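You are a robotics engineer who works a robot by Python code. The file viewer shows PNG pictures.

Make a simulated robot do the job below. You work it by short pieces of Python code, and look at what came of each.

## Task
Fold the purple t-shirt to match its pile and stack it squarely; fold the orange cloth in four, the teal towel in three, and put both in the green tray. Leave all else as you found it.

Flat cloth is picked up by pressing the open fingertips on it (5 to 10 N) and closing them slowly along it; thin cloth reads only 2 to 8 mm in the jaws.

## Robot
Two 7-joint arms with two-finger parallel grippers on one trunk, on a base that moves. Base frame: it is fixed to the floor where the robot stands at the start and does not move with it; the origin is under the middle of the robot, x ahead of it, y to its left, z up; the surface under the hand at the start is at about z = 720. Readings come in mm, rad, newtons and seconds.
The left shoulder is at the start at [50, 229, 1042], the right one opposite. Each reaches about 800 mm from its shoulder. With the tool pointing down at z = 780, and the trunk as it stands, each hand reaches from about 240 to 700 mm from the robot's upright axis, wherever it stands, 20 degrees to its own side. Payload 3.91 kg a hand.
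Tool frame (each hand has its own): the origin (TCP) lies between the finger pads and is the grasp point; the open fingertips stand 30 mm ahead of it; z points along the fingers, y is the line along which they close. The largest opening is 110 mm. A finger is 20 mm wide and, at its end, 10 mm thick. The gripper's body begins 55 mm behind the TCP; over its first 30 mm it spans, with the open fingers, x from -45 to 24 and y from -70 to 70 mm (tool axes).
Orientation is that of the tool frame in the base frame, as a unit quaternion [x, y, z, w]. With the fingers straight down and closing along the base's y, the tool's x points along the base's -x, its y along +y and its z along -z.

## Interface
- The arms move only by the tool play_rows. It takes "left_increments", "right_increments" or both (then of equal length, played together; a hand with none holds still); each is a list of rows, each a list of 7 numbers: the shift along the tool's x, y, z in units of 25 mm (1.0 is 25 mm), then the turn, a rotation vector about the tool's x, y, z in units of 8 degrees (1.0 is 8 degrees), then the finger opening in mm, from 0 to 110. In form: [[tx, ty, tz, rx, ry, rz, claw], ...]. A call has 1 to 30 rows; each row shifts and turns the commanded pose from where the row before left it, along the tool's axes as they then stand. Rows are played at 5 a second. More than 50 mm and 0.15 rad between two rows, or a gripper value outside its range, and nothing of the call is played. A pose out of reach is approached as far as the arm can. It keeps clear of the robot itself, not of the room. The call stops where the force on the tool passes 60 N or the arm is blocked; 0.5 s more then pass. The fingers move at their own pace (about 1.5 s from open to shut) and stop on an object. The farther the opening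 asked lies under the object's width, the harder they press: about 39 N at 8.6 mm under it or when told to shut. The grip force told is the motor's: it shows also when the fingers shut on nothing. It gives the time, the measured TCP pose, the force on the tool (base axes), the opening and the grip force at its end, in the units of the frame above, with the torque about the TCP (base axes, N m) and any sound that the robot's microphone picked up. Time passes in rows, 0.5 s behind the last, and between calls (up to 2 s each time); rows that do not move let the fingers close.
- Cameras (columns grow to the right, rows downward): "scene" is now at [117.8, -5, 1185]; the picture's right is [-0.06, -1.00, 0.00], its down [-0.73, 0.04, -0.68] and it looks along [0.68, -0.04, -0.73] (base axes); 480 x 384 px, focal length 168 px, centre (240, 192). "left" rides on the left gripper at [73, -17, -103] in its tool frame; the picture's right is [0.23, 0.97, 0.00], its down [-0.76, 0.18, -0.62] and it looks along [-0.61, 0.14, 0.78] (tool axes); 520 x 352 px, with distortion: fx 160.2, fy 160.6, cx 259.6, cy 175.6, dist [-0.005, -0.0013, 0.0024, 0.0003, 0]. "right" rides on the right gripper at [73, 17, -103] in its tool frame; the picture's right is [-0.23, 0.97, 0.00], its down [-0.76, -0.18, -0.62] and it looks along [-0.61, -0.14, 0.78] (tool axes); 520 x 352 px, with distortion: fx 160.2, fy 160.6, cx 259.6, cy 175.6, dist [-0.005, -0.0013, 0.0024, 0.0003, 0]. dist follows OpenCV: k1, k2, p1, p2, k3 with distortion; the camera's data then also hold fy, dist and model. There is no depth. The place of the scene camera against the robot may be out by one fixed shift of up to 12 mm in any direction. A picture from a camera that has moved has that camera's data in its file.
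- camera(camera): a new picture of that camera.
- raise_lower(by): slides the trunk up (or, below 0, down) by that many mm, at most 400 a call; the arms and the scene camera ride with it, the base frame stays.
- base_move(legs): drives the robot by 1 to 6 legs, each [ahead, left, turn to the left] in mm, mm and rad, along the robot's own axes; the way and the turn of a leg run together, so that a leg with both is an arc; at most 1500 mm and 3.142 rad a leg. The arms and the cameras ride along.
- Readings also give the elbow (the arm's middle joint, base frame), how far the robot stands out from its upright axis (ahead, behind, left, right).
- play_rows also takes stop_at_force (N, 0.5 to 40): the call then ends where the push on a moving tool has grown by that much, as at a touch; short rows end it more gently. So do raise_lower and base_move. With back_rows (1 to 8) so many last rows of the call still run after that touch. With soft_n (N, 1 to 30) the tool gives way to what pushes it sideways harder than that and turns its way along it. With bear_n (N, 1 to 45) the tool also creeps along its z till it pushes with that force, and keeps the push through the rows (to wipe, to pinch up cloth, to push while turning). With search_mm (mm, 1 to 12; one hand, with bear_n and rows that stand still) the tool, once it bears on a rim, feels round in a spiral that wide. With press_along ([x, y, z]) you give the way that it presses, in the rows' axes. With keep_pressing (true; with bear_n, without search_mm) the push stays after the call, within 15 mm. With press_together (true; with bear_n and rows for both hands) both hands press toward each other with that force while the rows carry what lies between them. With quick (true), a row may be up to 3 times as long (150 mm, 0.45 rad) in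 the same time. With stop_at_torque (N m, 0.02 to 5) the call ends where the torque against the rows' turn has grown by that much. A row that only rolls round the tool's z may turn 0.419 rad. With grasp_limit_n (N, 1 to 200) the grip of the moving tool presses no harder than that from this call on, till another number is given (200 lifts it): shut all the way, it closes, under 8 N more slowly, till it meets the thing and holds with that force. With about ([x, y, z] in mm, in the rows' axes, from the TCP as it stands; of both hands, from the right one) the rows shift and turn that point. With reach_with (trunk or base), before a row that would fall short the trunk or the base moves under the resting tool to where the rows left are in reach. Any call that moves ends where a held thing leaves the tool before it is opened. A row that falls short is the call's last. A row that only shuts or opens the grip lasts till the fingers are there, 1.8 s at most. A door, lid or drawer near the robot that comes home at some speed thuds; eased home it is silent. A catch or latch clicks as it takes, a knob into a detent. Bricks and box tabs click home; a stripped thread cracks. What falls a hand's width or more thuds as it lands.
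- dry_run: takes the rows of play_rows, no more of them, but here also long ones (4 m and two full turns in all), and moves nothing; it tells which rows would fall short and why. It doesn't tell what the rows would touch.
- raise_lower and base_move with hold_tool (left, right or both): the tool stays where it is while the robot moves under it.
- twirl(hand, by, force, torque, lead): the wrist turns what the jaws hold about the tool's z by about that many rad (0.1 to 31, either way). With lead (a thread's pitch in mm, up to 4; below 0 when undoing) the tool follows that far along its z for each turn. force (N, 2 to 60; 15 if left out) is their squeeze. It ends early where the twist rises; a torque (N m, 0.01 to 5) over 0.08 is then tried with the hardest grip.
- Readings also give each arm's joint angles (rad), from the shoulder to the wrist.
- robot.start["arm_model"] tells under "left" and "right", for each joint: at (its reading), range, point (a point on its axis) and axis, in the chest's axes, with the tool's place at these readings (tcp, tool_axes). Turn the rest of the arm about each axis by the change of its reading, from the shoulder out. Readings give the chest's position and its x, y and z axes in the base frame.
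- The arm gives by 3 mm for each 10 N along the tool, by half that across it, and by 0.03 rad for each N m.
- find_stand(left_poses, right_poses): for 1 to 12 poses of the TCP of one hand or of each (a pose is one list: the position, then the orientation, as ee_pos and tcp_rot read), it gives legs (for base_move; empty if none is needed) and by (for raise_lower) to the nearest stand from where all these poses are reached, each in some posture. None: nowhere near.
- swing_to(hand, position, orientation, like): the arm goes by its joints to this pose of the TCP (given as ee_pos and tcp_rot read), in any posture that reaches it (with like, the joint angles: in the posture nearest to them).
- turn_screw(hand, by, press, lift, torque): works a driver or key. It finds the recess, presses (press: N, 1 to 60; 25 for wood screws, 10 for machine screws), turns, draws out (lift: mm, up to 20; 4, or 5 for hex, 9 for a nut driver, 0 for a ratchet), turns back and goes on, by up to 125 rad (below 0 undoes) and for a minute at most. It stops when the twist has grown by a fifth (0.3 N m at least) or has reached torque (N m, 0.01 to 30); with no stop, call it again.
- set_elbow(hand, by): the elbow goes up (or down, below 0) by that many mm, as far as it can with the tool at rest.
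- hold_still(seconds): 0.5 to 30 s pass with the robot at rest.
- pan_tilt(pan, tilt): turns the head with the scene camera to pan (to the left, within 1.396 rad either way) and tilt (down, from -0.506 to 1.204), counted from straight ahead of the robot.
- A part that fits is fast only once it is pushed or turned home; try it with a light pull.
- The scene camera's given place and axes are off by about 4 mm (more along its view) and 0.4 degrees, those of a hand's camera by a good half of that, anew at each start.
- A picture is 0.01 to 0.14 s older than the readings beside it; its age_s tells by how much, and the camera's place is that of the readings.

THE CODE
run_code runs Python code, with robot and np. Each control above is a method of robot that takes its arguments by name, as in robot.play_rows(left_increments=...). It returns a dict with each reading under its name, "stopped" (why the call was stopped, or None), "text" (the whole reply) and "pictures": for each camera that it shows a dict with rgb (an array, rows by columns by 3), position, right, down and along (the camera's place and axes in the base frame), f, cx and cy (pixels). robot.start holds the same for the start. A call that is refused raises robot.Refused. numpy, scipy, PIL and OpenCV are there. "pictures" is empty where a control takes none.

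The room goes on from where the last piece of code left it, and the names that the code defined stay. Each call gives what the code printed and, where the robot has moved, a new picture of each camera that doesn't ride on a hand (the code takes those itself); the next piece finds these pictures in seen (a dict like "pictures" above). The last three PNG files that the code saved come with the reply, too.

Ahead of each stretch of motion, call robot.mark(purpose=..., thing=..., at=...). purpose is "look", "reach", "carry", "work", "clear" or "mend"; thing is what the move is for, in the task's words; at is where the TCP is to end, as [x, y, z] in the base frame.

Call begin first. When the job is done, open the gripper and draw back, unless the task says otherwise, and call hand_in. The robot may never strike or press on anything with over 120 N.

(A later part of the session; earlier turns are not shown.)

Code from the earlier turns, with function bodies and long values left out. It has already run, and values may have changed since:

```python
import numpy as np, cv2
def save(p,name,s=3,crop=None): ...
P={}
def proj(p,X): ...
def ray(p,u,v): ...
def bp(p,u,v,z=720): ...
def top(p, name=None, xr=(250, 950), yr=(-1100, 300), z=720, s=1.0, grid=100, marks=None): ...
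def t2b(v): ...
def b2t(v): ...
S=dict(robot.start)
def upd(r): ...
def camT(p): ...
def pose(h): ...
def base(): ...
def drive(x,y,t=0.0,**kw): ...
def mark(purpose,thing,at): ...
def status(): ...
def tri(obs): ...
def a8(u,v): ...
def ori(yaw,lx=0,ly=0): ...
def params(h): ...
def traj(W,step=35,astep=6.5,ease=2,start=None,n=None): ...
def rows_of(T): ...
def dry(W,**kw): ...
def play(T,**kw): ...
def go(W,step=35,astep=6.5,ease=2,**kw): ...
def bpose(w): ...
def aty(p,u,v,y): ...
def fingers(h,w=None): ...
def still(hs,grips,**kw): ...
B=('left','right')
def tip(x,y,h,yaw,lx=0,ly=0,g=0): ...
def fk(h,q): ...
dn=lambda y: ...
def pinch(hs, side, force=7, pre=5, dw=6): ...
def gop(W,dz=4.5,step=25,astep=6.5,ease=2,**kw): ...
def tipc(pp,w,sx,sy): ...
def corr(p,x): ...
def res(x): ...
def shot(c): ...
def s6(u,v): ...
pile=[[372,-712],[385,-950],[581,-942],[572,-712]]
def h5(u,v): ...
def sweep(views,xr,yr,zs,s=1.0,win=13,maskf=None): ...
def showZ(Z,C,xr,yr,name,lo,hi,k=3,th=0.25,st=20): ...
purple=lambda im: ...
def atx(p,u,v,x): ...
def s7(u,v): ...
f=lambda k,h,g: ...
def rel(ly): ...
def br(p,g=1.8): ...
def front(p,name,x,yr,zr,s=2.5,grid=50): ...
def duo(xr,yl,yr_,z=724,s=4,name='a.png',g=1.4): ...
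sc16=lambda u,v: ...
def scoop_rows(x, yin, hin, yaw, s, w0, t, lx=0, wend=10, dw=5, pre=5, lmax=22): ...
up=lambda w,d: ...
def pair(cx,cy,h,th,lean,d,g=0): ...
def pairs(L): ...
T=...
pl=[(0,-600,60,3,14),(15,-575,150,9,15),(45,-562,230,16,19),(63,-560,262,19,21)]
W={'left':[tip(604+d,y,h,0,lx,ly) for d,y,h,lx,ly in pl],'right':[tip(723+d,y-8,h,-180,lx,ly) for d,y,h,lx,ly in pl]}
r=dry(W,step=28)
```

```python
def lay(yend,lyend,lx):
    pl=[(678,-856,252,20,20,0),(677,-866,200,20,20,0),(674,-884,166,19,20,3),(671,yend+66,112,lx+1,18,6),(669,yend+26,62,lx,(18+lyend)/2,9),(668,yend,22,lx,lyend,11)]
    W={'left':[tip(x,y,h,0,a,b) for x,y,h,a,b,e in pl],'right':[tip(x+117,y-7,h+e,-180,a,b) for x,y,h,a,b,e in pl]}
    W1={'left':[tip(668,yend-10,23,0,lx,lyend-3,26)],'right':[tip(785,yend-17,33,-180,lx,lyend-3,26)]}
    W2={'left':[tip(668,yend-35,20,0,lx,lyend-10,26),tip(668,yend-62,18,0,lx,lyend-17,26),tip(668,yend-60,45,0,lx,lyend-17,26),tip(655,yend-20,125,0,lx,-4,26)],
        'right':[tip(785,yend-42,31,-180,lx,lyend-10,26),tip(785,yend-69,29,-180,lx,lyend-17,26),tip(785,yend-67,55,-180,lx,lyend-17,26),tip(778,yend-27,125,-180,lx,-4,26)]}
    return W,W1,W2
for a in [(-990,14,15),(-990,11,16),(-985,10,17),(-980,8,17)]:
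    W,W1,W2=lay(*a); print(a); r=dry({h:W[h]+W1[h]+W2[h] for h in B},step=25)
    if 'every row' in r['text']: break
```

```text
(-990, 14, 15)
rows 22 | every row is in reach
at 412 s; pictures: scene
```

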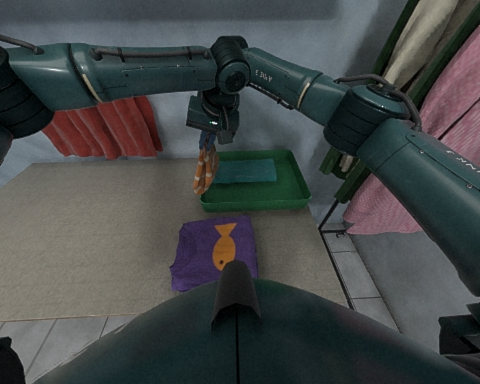

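```python
go(W,step=22); status(); print(b2t(np.array(S['right_elbow'])).round())
shot('scene'); shot('left'); shot('right')
save(br(P['scene'],1.5),'s.png',6,(170,110,340,240))
save(br(P['left'],1.4),'l.png',2); save(br(P['right'],1.6),'r.png',2)
```

```text
left [ 659.9 -997.8  772.4] z [ 0.26  0.24 -0.94] y [-0.03  0.97  0.24] F [0.4 0.3 0.8] w 6.8 gf 19.7 q [ 1.34 -0.4  -1.85  0.64  1.24 -1.39  1.14]
right [  777.2 -1004.7   783.1] z [ 0.25  0.24 -0.94] y [ 0.03 -0.97 -0.24] F [-0.3 -0.2 -0.4] w 4.3 gf 24.5 q [ 1.29  0.32 -1.5   0.91 -1.71  1.03  0.58]
base [ 1.33429e+02 -8.92694e+02  5.00000e-03] chest [294.0, -857.2, 1103.2] clock 415.7
[  475. -1201.  1020.]
at 416 s; pictures: scene, s.png, l.png, r.png
```

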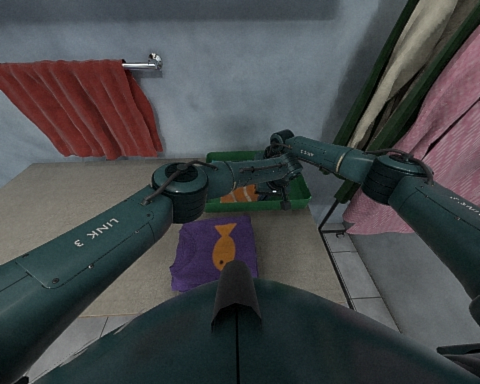

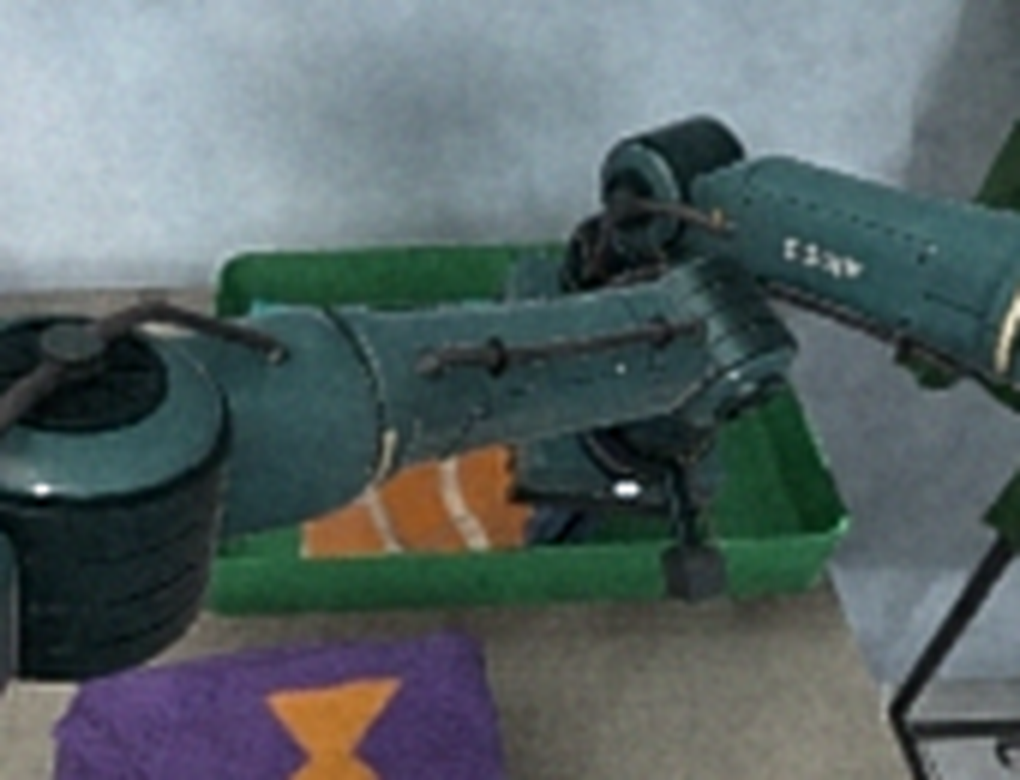

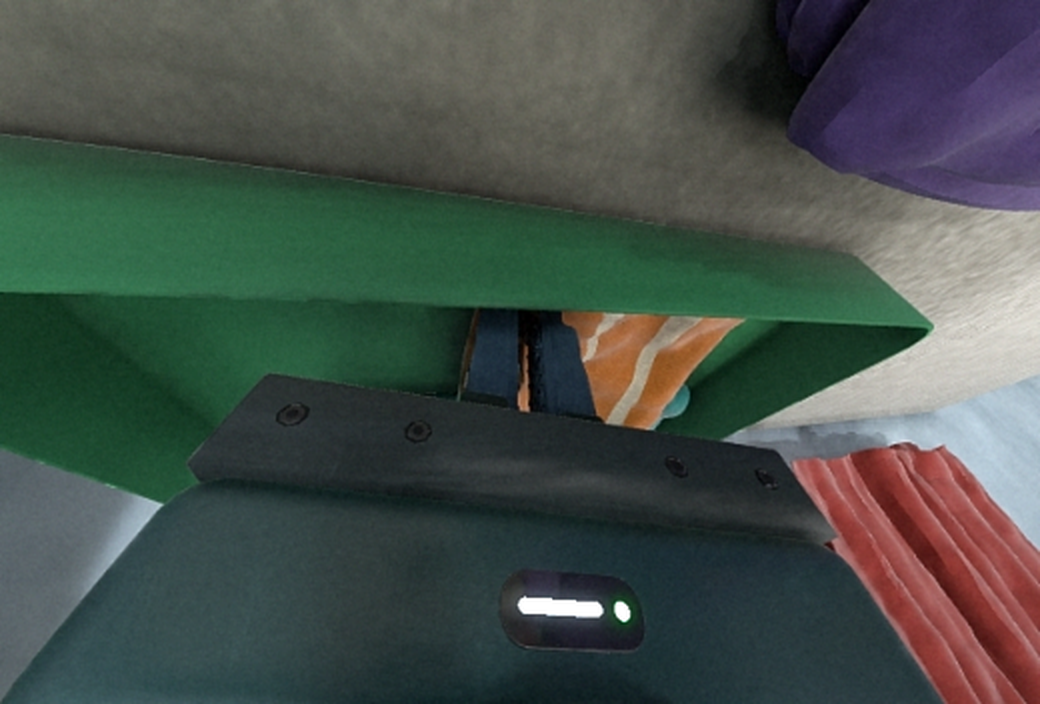

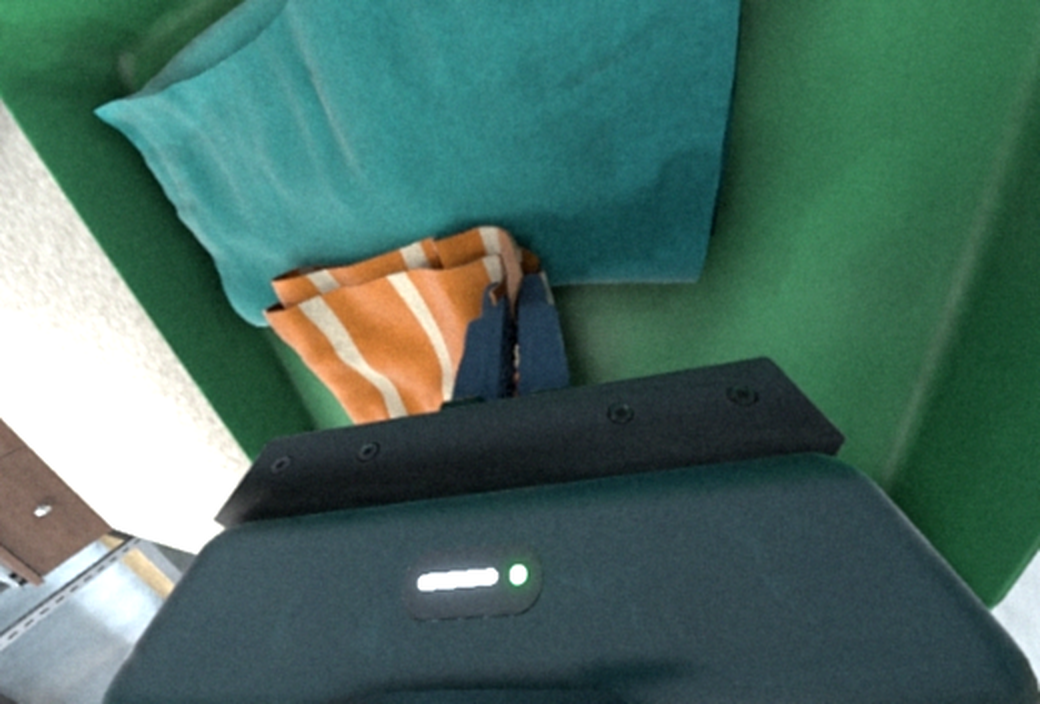

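```python
mark('clear','orange cloth',[655,-1010,875])
go(W1,step=4,ease=1); go(W2,step=16,ease=1); status(); print(b2t(np.array(S['right_elbow'])).round())
shot('scene'); shot('left'); shot('right')
duo({'left':(610,900),'right':(610,900)},(-1110,-770),(-1110,-770),s=1.7,z=738,g=1.6)
save(br(P['left'],1.4),'l.png',2); save(br(P['right'],1.6),'r.png',2)
```

```text
left [  645.9 -1008.    875.3] z [ 0.27 -0.07 -0.96] y [ 0.01  1.   -0.07] F [-0.   0.3  0.5] w 26.4 gf 0.0 q [ 1.54 -0.1  -1.68  1.18  1.34 -1.32  1.31]
right [  769.7 -1014.6   875.7] z [ 0.26 -0.07 -0.96] y [-0.01 -1.    0.07] F [-0.2 -0.6  0. ] w 26.4 gf 0.0 q [ 1.51  0.29 -1.6   1.03 -1.83  1.36  0.79]
base [ 1.33312e+02 -8.92774e+02  5.00000e-03] chest [294.1, -857.3, 1101.4] clock 419.7
[  489. -1192.  1082.]
at 420 s; pictures: scene, a.png, l.png, r.png
```

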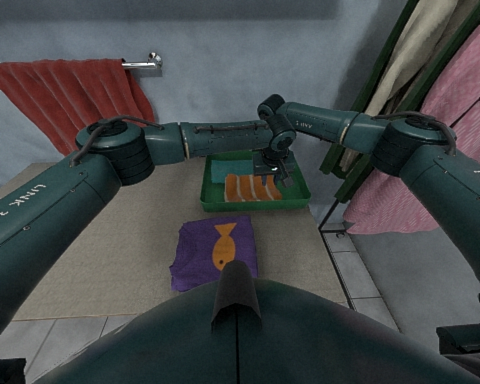

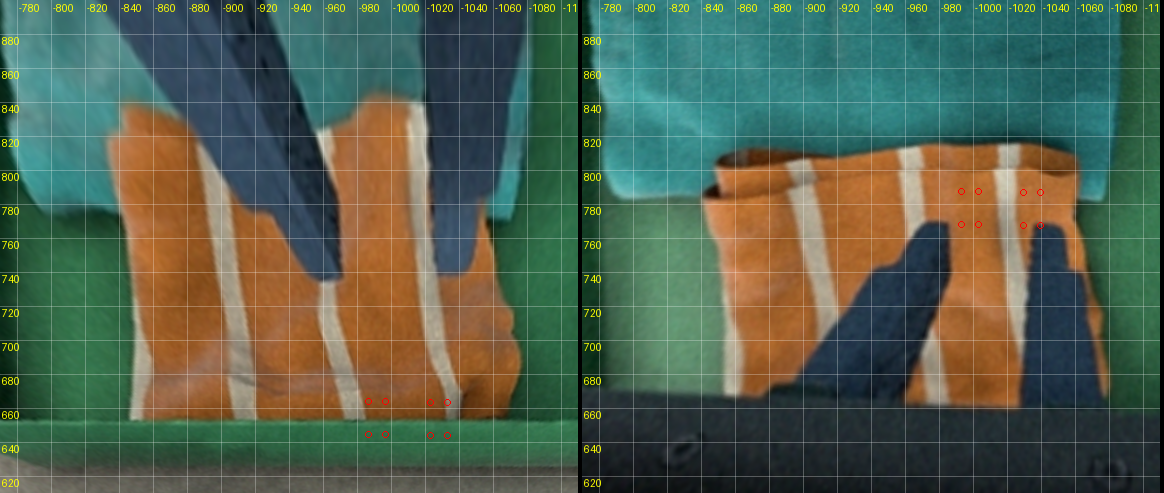

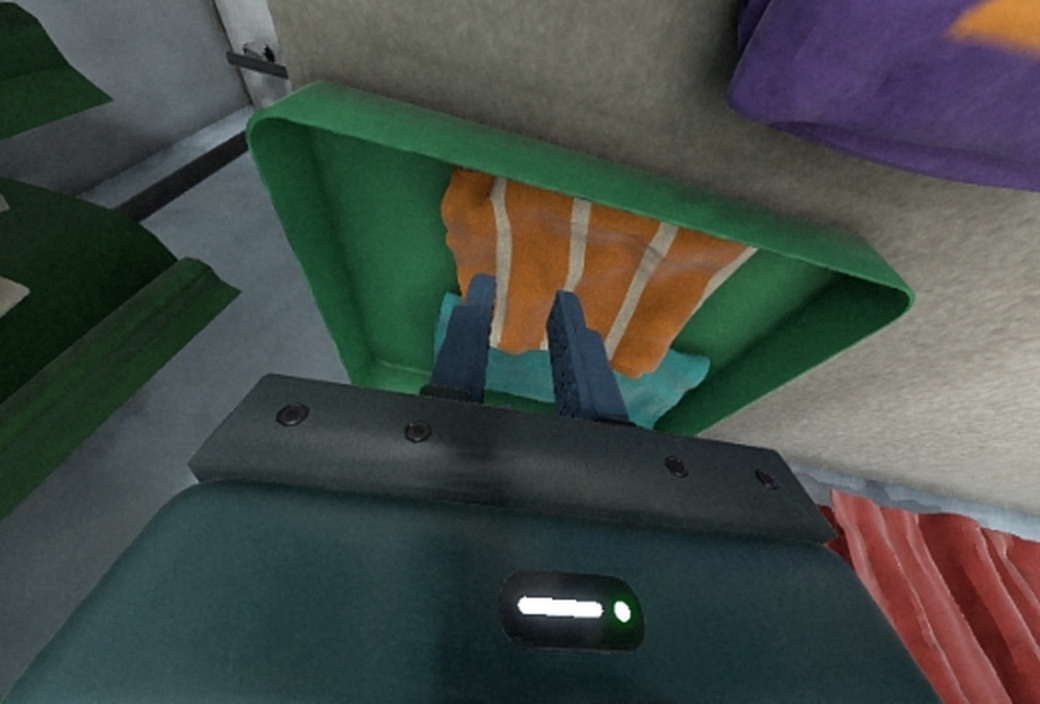

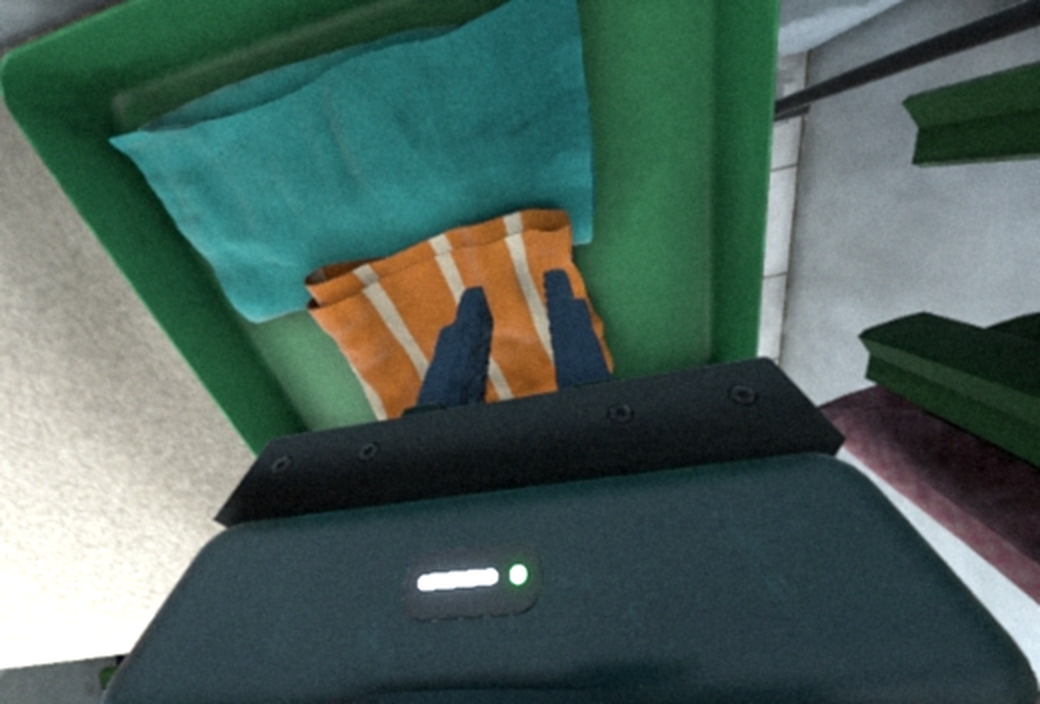

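```python
mark('clear','orange cloth',[560,-700,960])
W={'left':[tip(610,-900,180,0,10,0,50),tip(540,-690,215,0,8,0,70)],'right':[tip(745,-1000,160,-180,12,0,50),tip(690,-985,195,-180,12,0,70)]}
r=dry(W)
if 'every row' in r['text']:
    go(W,step=35); status(); print(b2t(np.array(S['right_elbow'])).round())
shot('scene'); shot('left'); shot('right')
fin={k:P[k] for k in P}
save(br(P['scene'],1.5),'s.png',2)
save(br(P['left'],1.4),'l.png',2); save(br(P['right'],1.6),'r.png',2)
```

```text
rows 13 | every row is in reach
left [ 535.1 -689.4  966.4] z [ 0.14 -0.01 -0.99] y [ 0.    1.   -0.01] F [-0.1  0.2  0.4] w 70.0 gf 0.2 q [ 1.71  0.96 -1.55  2.13  1.59 -1.58  1.15]
right [ 684.4 -984.8  946.3] z [ 0.21 -0.01 -0.98] y [-0. -1.  0.] F [-0.1 -0.2  0. ] w 68.6 gf 0.0 q [ 1.6   0.43 -1.53  1.46 -1.73  1.53  1.05]
base [ 1.33411e+02 -8.92793e+02  5.00000e-03] chest [294.1, -857.2, 1103.2] clock 422.7
[  478. -1233.  1114.]
at 423 s; pictures: scene, s.png, l.png, r.png
```

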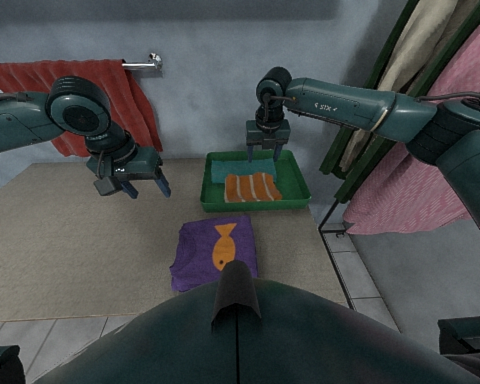

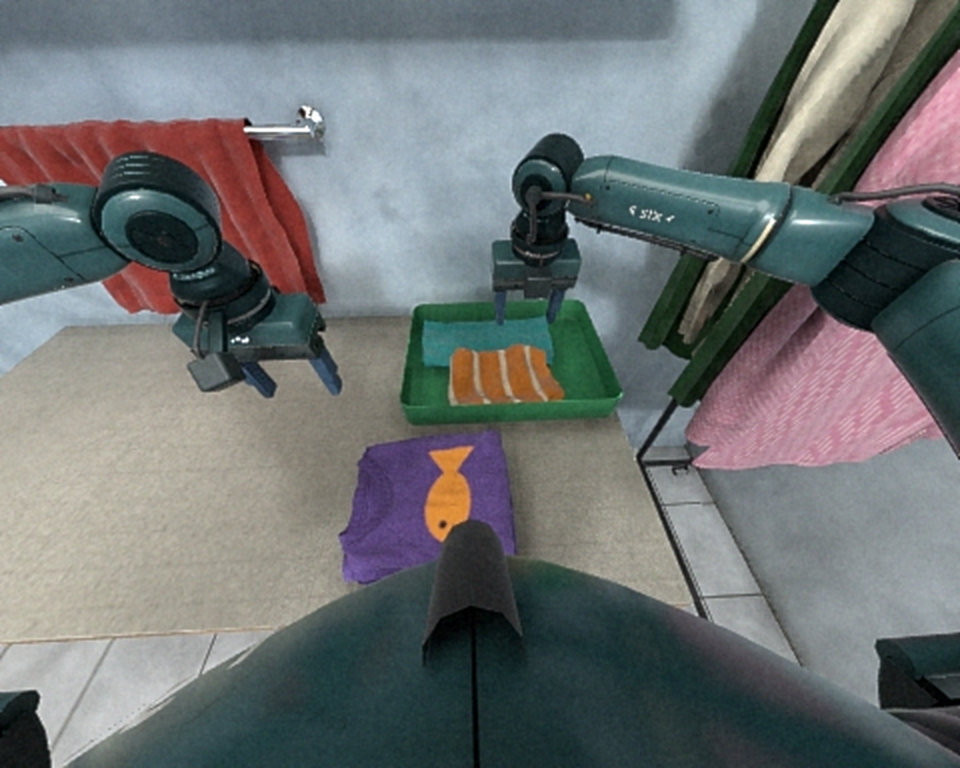

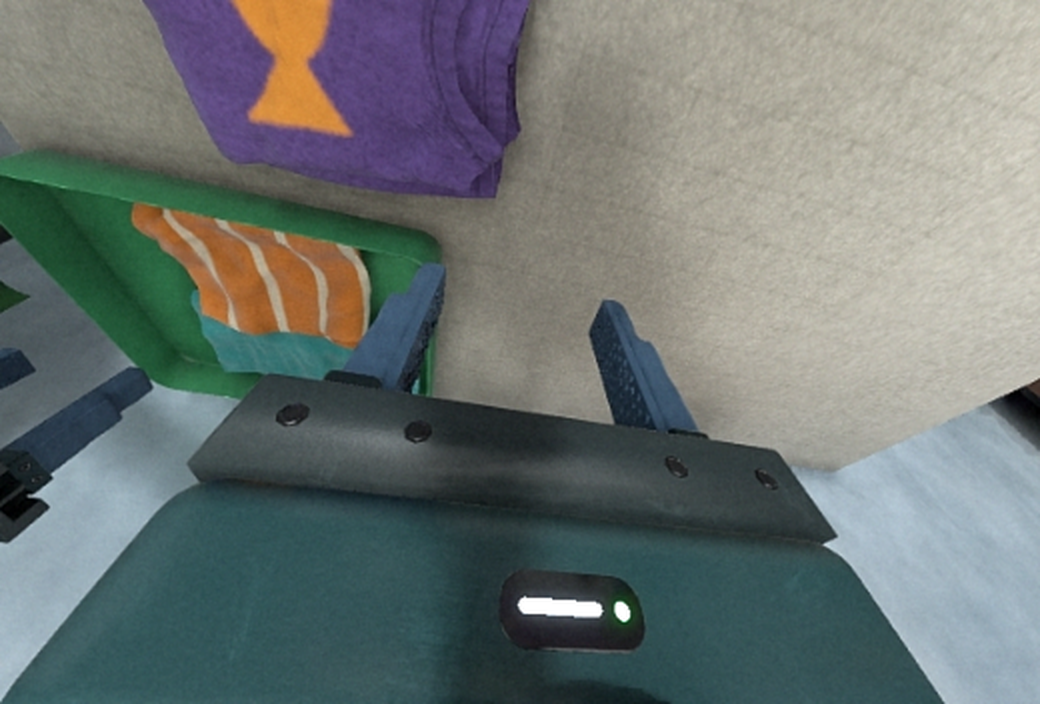

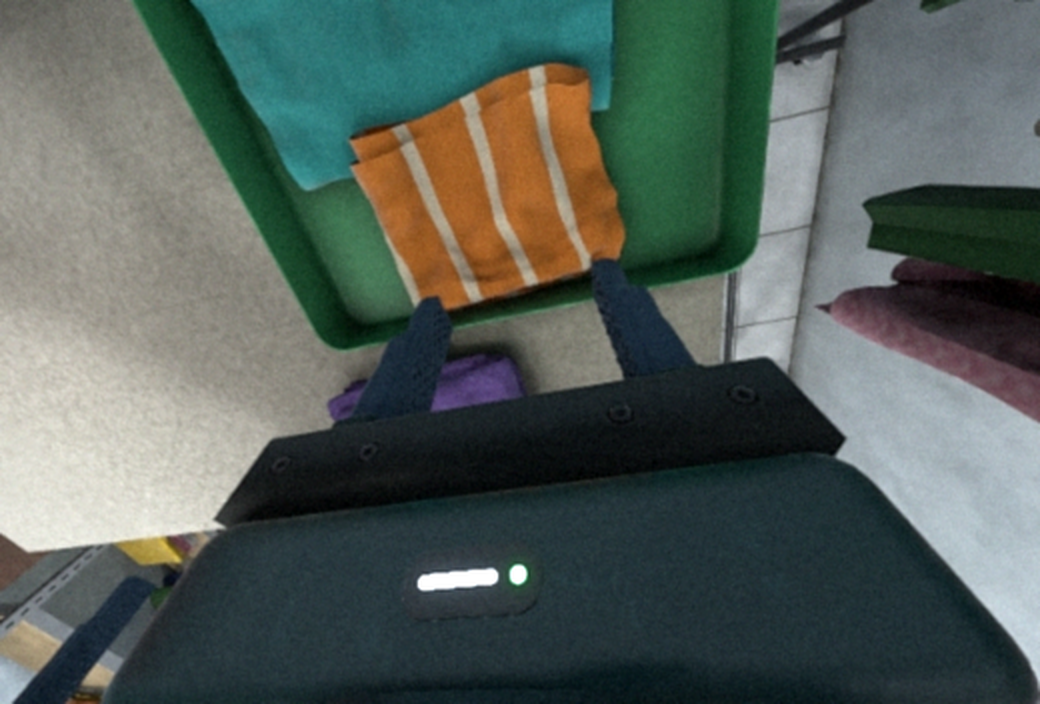

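```python
top(br(P['right'],1.7),'a.png',xr=(600,960),yr=(-1190,-740),z=738,s=2.2,grid=50)
top(br(P['scene'],1.5),'t.png',xr=(330,1000),yr=(-1200,-660),z=755,s=1.6,grid=50,marks=pile)
save(br(P['scene'],1.6),'s.png',9,(195,145,320,220))
L,R_,Sn=P['left'],P['right'],P['scene']
print('s1 far',tri([(R_,537/2,67/2),(L,236/2,331/2),(Sn,263.5,173.5)]))
print('s3 far',tri([(R_,399/2,126/2),(L,327/2,340/2),(Sn,236,175)]))
print('s2 near',tri([(R_,531/2,285/2),(L,219/2,219/2)]))
```

```text
s1 far (array([  814.1, -1022. ,   755.6]), [[0.6, 0.7], [0.6, -0.7], [-0.0, -0.7]])
s3 far (array([ 804.8, -903.5,  755.8]), [[-1.2, 0.6], [0.7, 0.5], [0.9, 0.2]])
s2 near (array([ 653. , -982.3,  751.1]), [[0.2, 0.2], [0.3, 0.2]])
at 423 s; pictures: a.png, t.png, s.png
```

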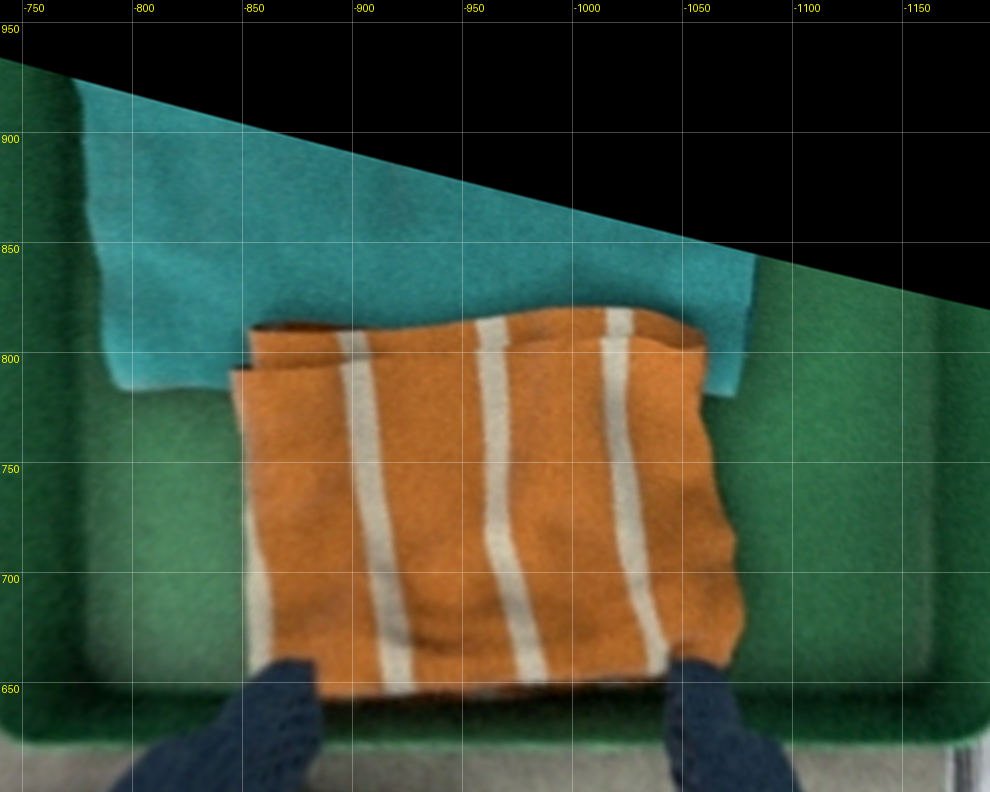

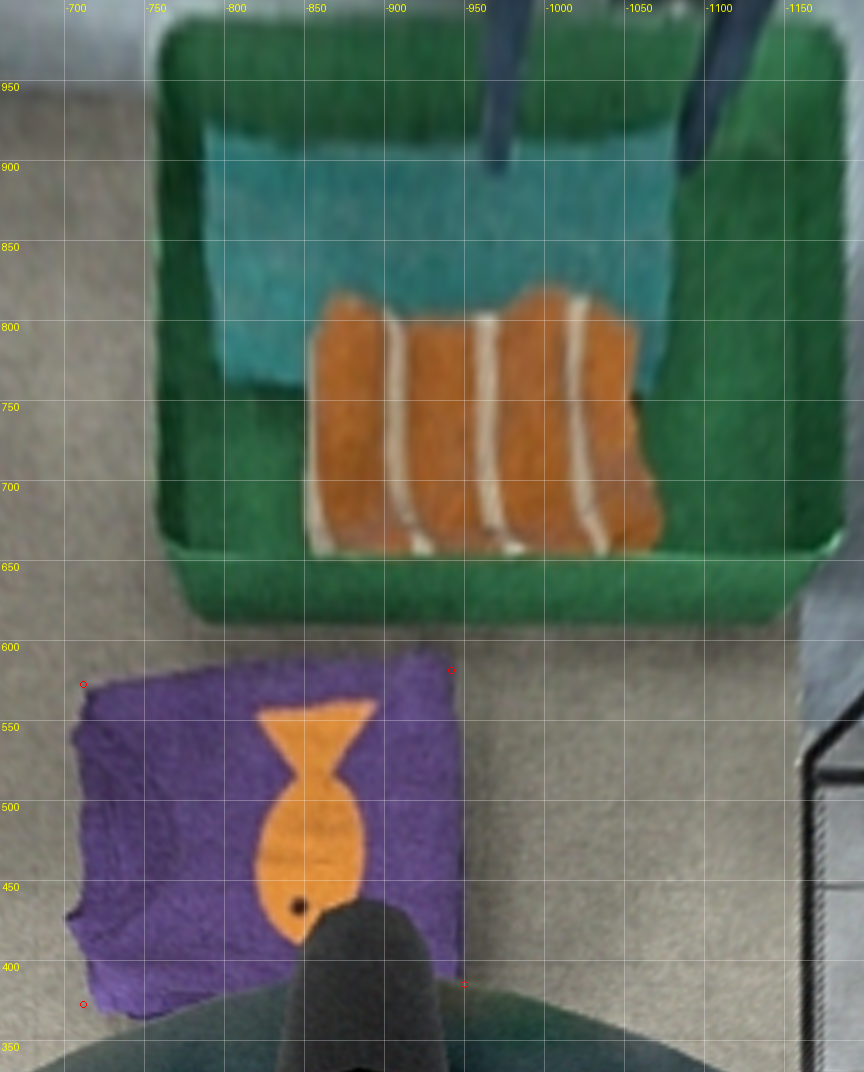

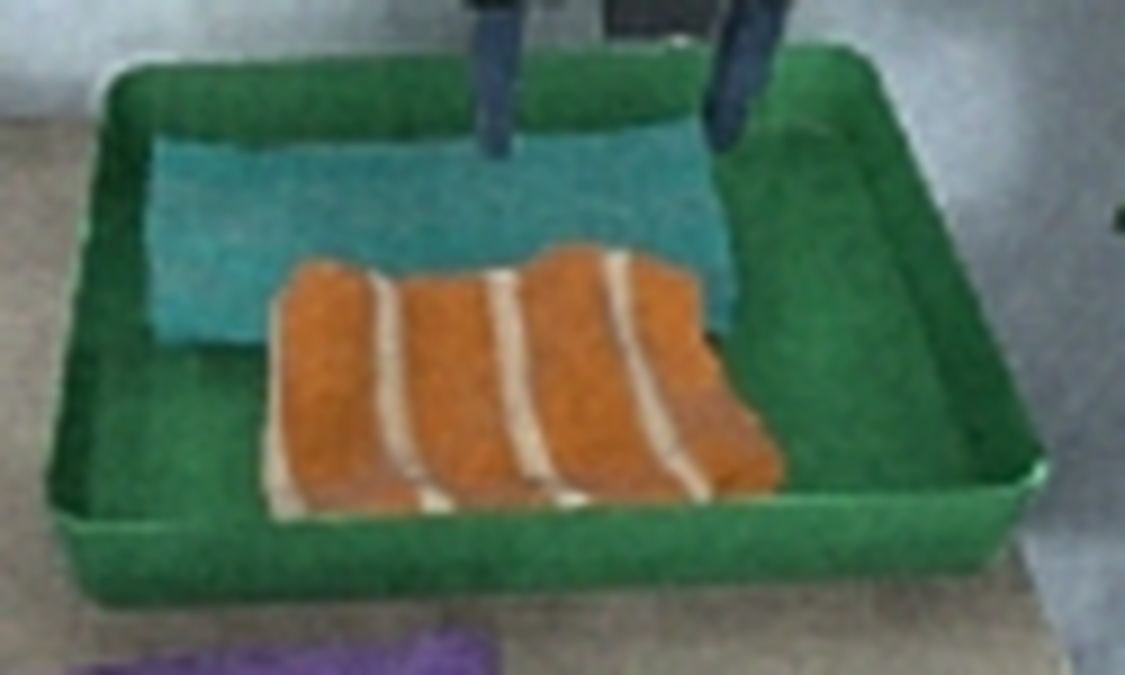

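```python
mark('work','orange cloth',[785,-928,770])
Wa={'right':[tip(770,-935,90,-180,19,0,108),tip(790,-928,45,-180,19,0,108),tip(793,-928,18,-180,19,0,108)]}
Wb={'right':[tip(785,-928,55,-180,17,0,108),tip(690,-928,70,-180,6,0,108),tip(664,-928,40,-180,0,0,108),tip(663,-928,11,-180,0,0,108)]}
Wc={'right':[tip(665,-928,70,-180,0,0,100),tip(640,-935,170,-180,5,0,80),tip(600,-940,215,-180,8,0,70)]}
r=dry({'right':Wa['right']+Wb['right']+Wc['right']},step=30)
if 'every row' in r['text']:
    go(Wa,step=28); still(('right',),[108]*3,bear_n=5); status()
    mark('work','orange cloth',[663,-928,760])
    gop(Wb,dz=2.5,step=28); still(('right',),[108]*3,bear_n=5); status()
    mark('clear','orange cloth',[660,-930,900])
    gop({'right':[tip(665,-928,70,-180,0,0,100),tip(690,-945,175,-180,12,0,90)]},dz=2.5,step=30); status(); print(b2t(np.array(S['right_elbow'])).round())
shot('scene'); shot('left'); shot('right')
top(br(P['right'],1.7),'a.png',xr=(600,960),yr=(-1190,-740),z=738,s=2.2,grid=50)
save(br(P['scene'],1.6),'s.png',9,(195,145,320,220))
save(br(P['left'],1.5),'l.png',4,(40,60,240,210))
```

```text
rows 24 | every row is in reach
left [ 534.9 -689.6  966.6] z [ 0.14 -0.01 -0.99] y [ 0.    1.   -0.01] F [-0.1  0.1  0.5] w 70.0 gf 0.1 q [ 1.71  0.96 -1.55  2.12  1.59 -1.58  1.15]
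right [ 783.4 -927.5  770.3] z [ 0.33  0.   -0.94] y [ 0. -1.  0.] F [-1.3 -0.9  4.6] w 105.5 gf 0.0 q [ 1.31 -0.01 -1.63  0.66 -1.93  1.08  0.78]
base [ 1.33331e+02 -8.92676e+02  5.00000e-03] chest [293.7, -857.2, 1103.2] clock 426.0
left [ 535.2 -689.7  966.3] z [ 0.14 -0.01 -0.99] y [ 0.    1.   -0.01] F [-0.1  0.1  0.4] w 70.0 gf 0.1 q [ 1.71  0.96 -1.55  2.12  1.58 -1.58  1.15]
right [ 662.4 -927.5  761.5] z [-0.    0.01 -1.  ] y [-0.   -1.   -0.01] F [ 0.4 -0.2  5. ] w 105.5 gf 0.0 q [ 1.29  0.19 -1.61  1.13 -1.78  1.36  0.98]
base [ 1.33331e+02 -8.92676e+02  5.00000e-03] chest [293.8, -857.2, 1103.3] clock 429.4
left [ 535.5 -689.6  966.2] z [ 0.14 -0.01 -0.99] y [ 0.    1.   -0.01] F [-0.1  0.1  0.6] w 70.0 gf 0.0 q [ 1.71  0.96 -1.55  2.12  1.58 -1.58  1.15]
right [ 683.6 -943.4  927.3] z [ 0.2  -0.01 -0.98] y [-0.   -1.    0.01] F [-0.2 -0.7 -0.5] w 89.0 gf 0.1 q [ 1.56  0.31 -1.52  1.39 -1.78  1.53  1.09]
base [ 1.33331e+02 -8.92676e+02  5.00000e-03] chest [294.1, -857.1, 1103.2] clock 431.7
[  488. -1197.  1101.]
at 432 s; pictures: scene, a.png, s.png, l.png
```

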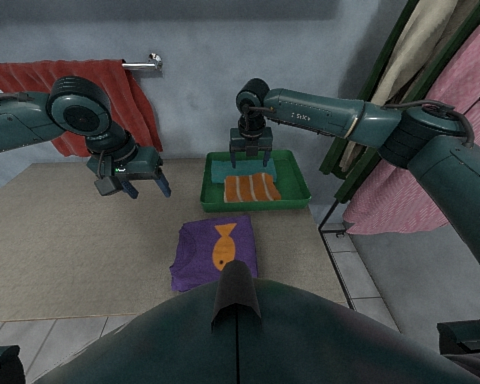

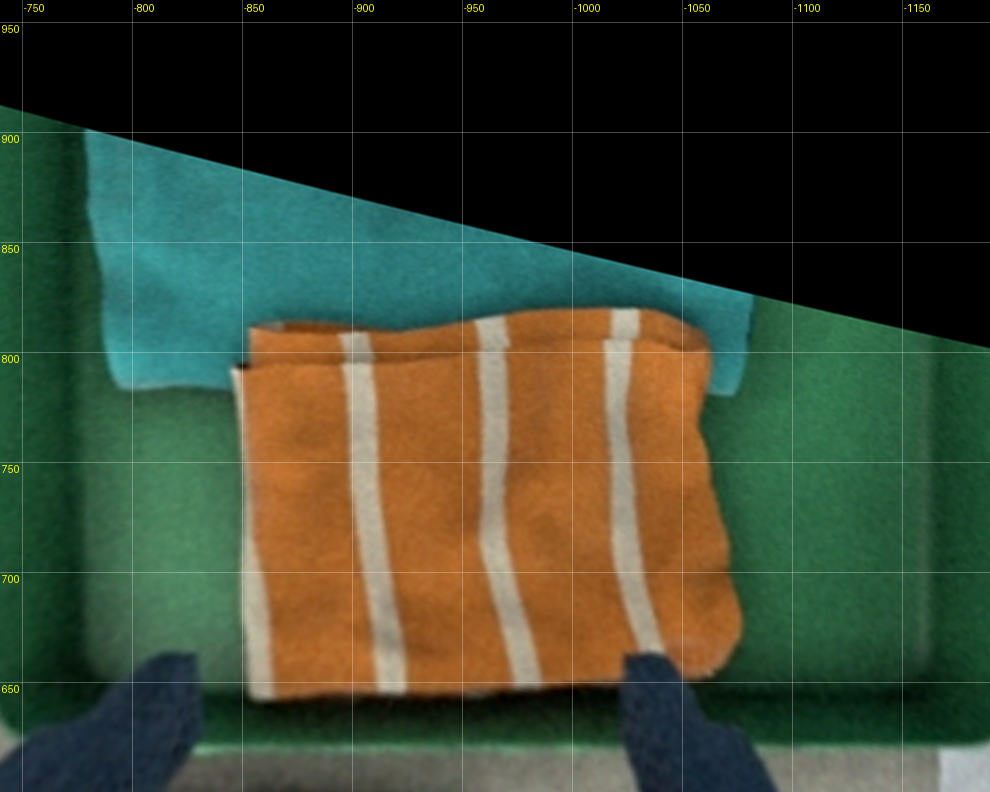

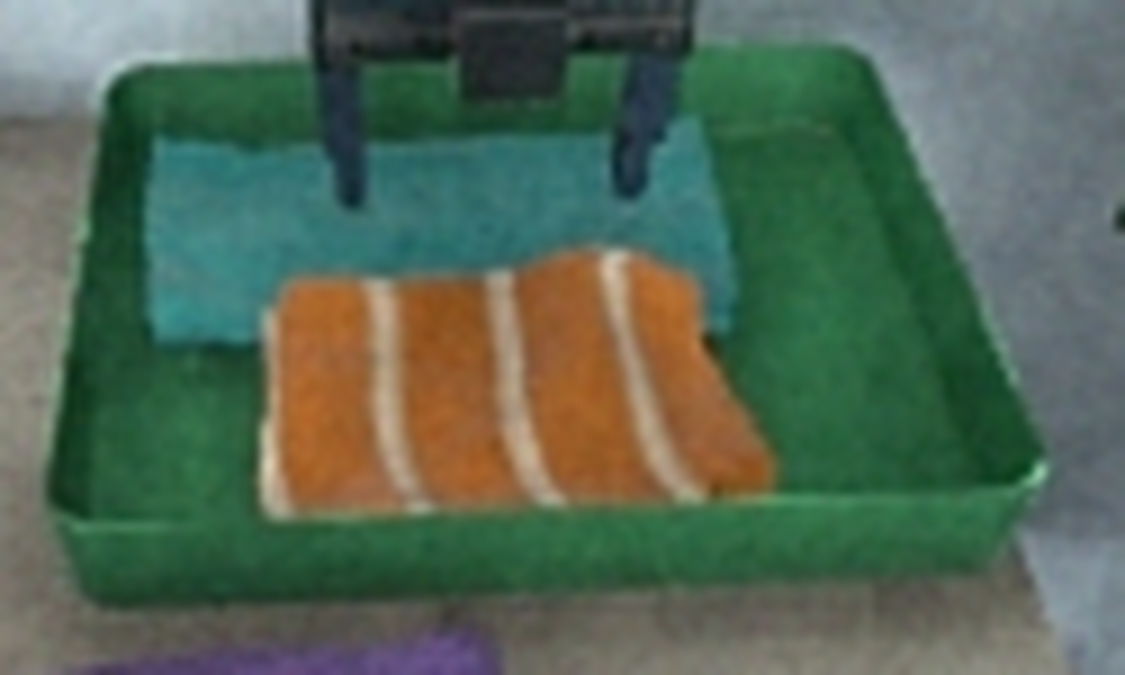

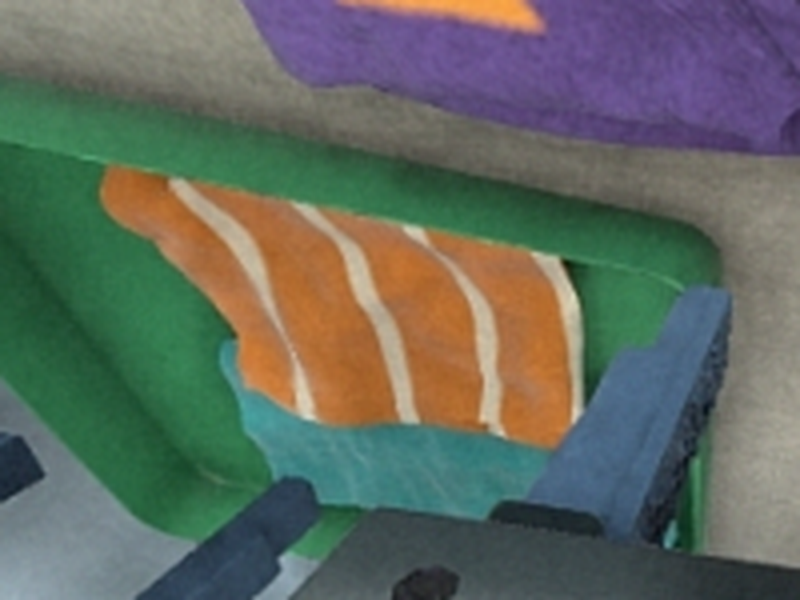

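```python
mark('clear','green tray',[560,-900,1000])
W={'left':[tip(490,-600,250,0,8,0,70)],'right':[tip(565,-905,250,-180,8,0,90)]}
r=dry(W)
if 'every row' in r['text']:
    go(W,step=30); status(); print(b2t(np.array(S['right_elbow'])).round())
shot('scene'); shot('left'); shot('right')
save(br(P['scene'],1.4),'s.png',2); save(br(P['right'],1.5),'r.png',2)
top(br(P['left'],1.4),'t.png',xr=(330,700),yr=(-1020,-660),z=768,s=2.2,grid=50,marks=pile)
```

```text
rows 7 | every row is in reach
left [ 484.7 -599.9 1001.1] z [ 0.14 -0.   -0.99] y [ 0.  1. -0.] F [-0.1  0.1  0.2] w 70.0 gf 0.1 q [ 1.77  1.31 -1.46  2.26  1.69 -1.69  0.94]
right [ 560.  -906.2 1001.4] z [ 0.15  0.   -0.99] y [ 0. -1. -0.] F [-0.2 -0.5 -0.1] w 89.0 gf 0.1 q [ 1.67  0.31 -1.41  1.77 -1.59  1.73  1.45]
base [ 1.33411e+02 -8.92793e+02  5.00000e-03] chest [294.1, -857.1, 1103.2] clock 433.5
[  486. -1199.  1135.]
at 434 s; pictures: scene, s.png, r.png, t.png
```

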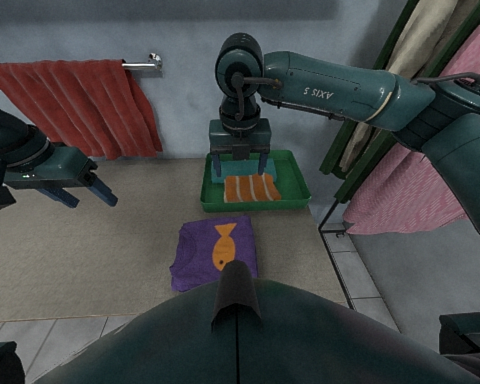

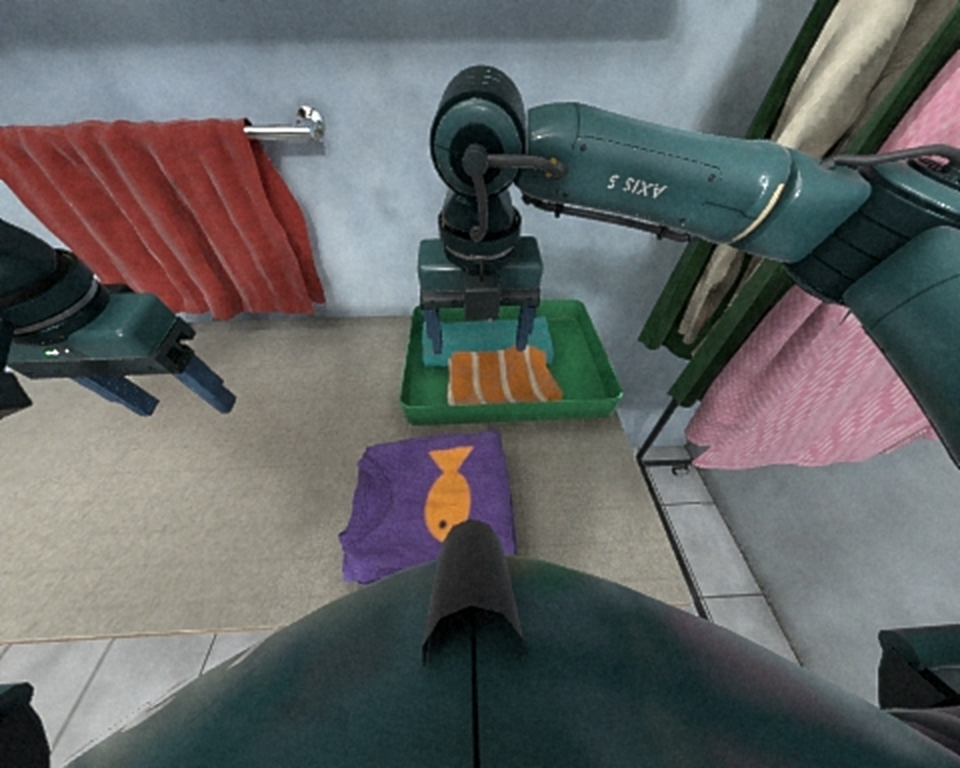

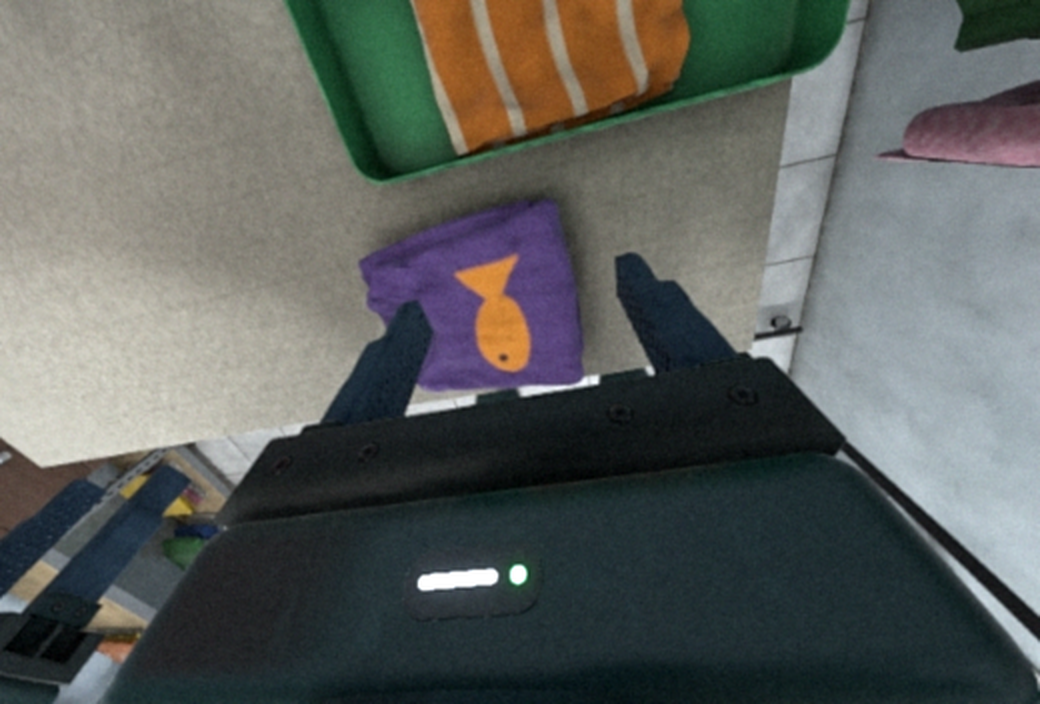

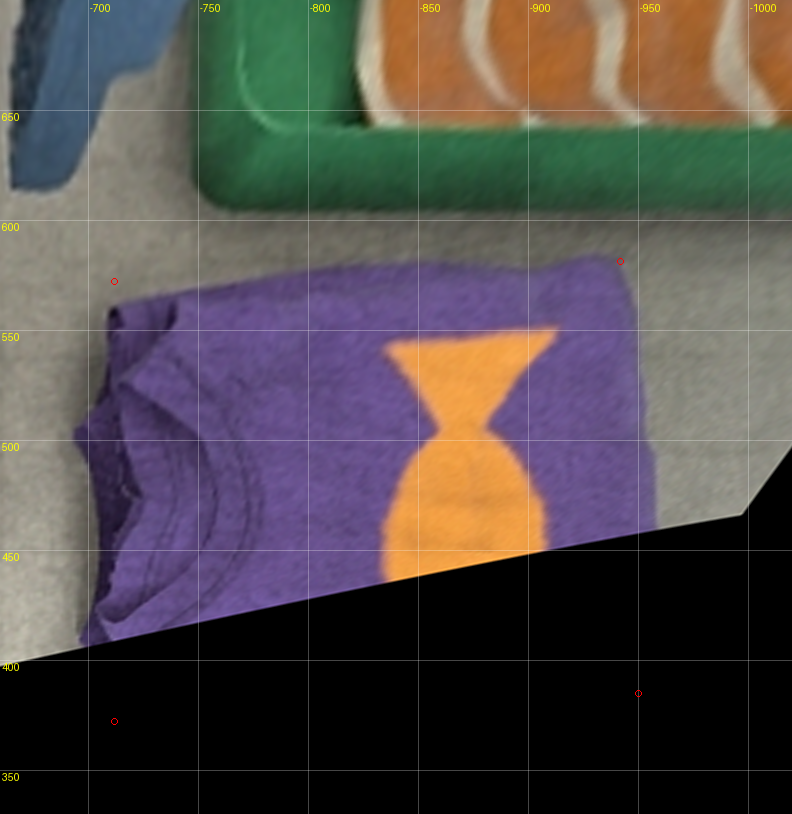

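Request:
hand_in()

```text
Handed in.
```

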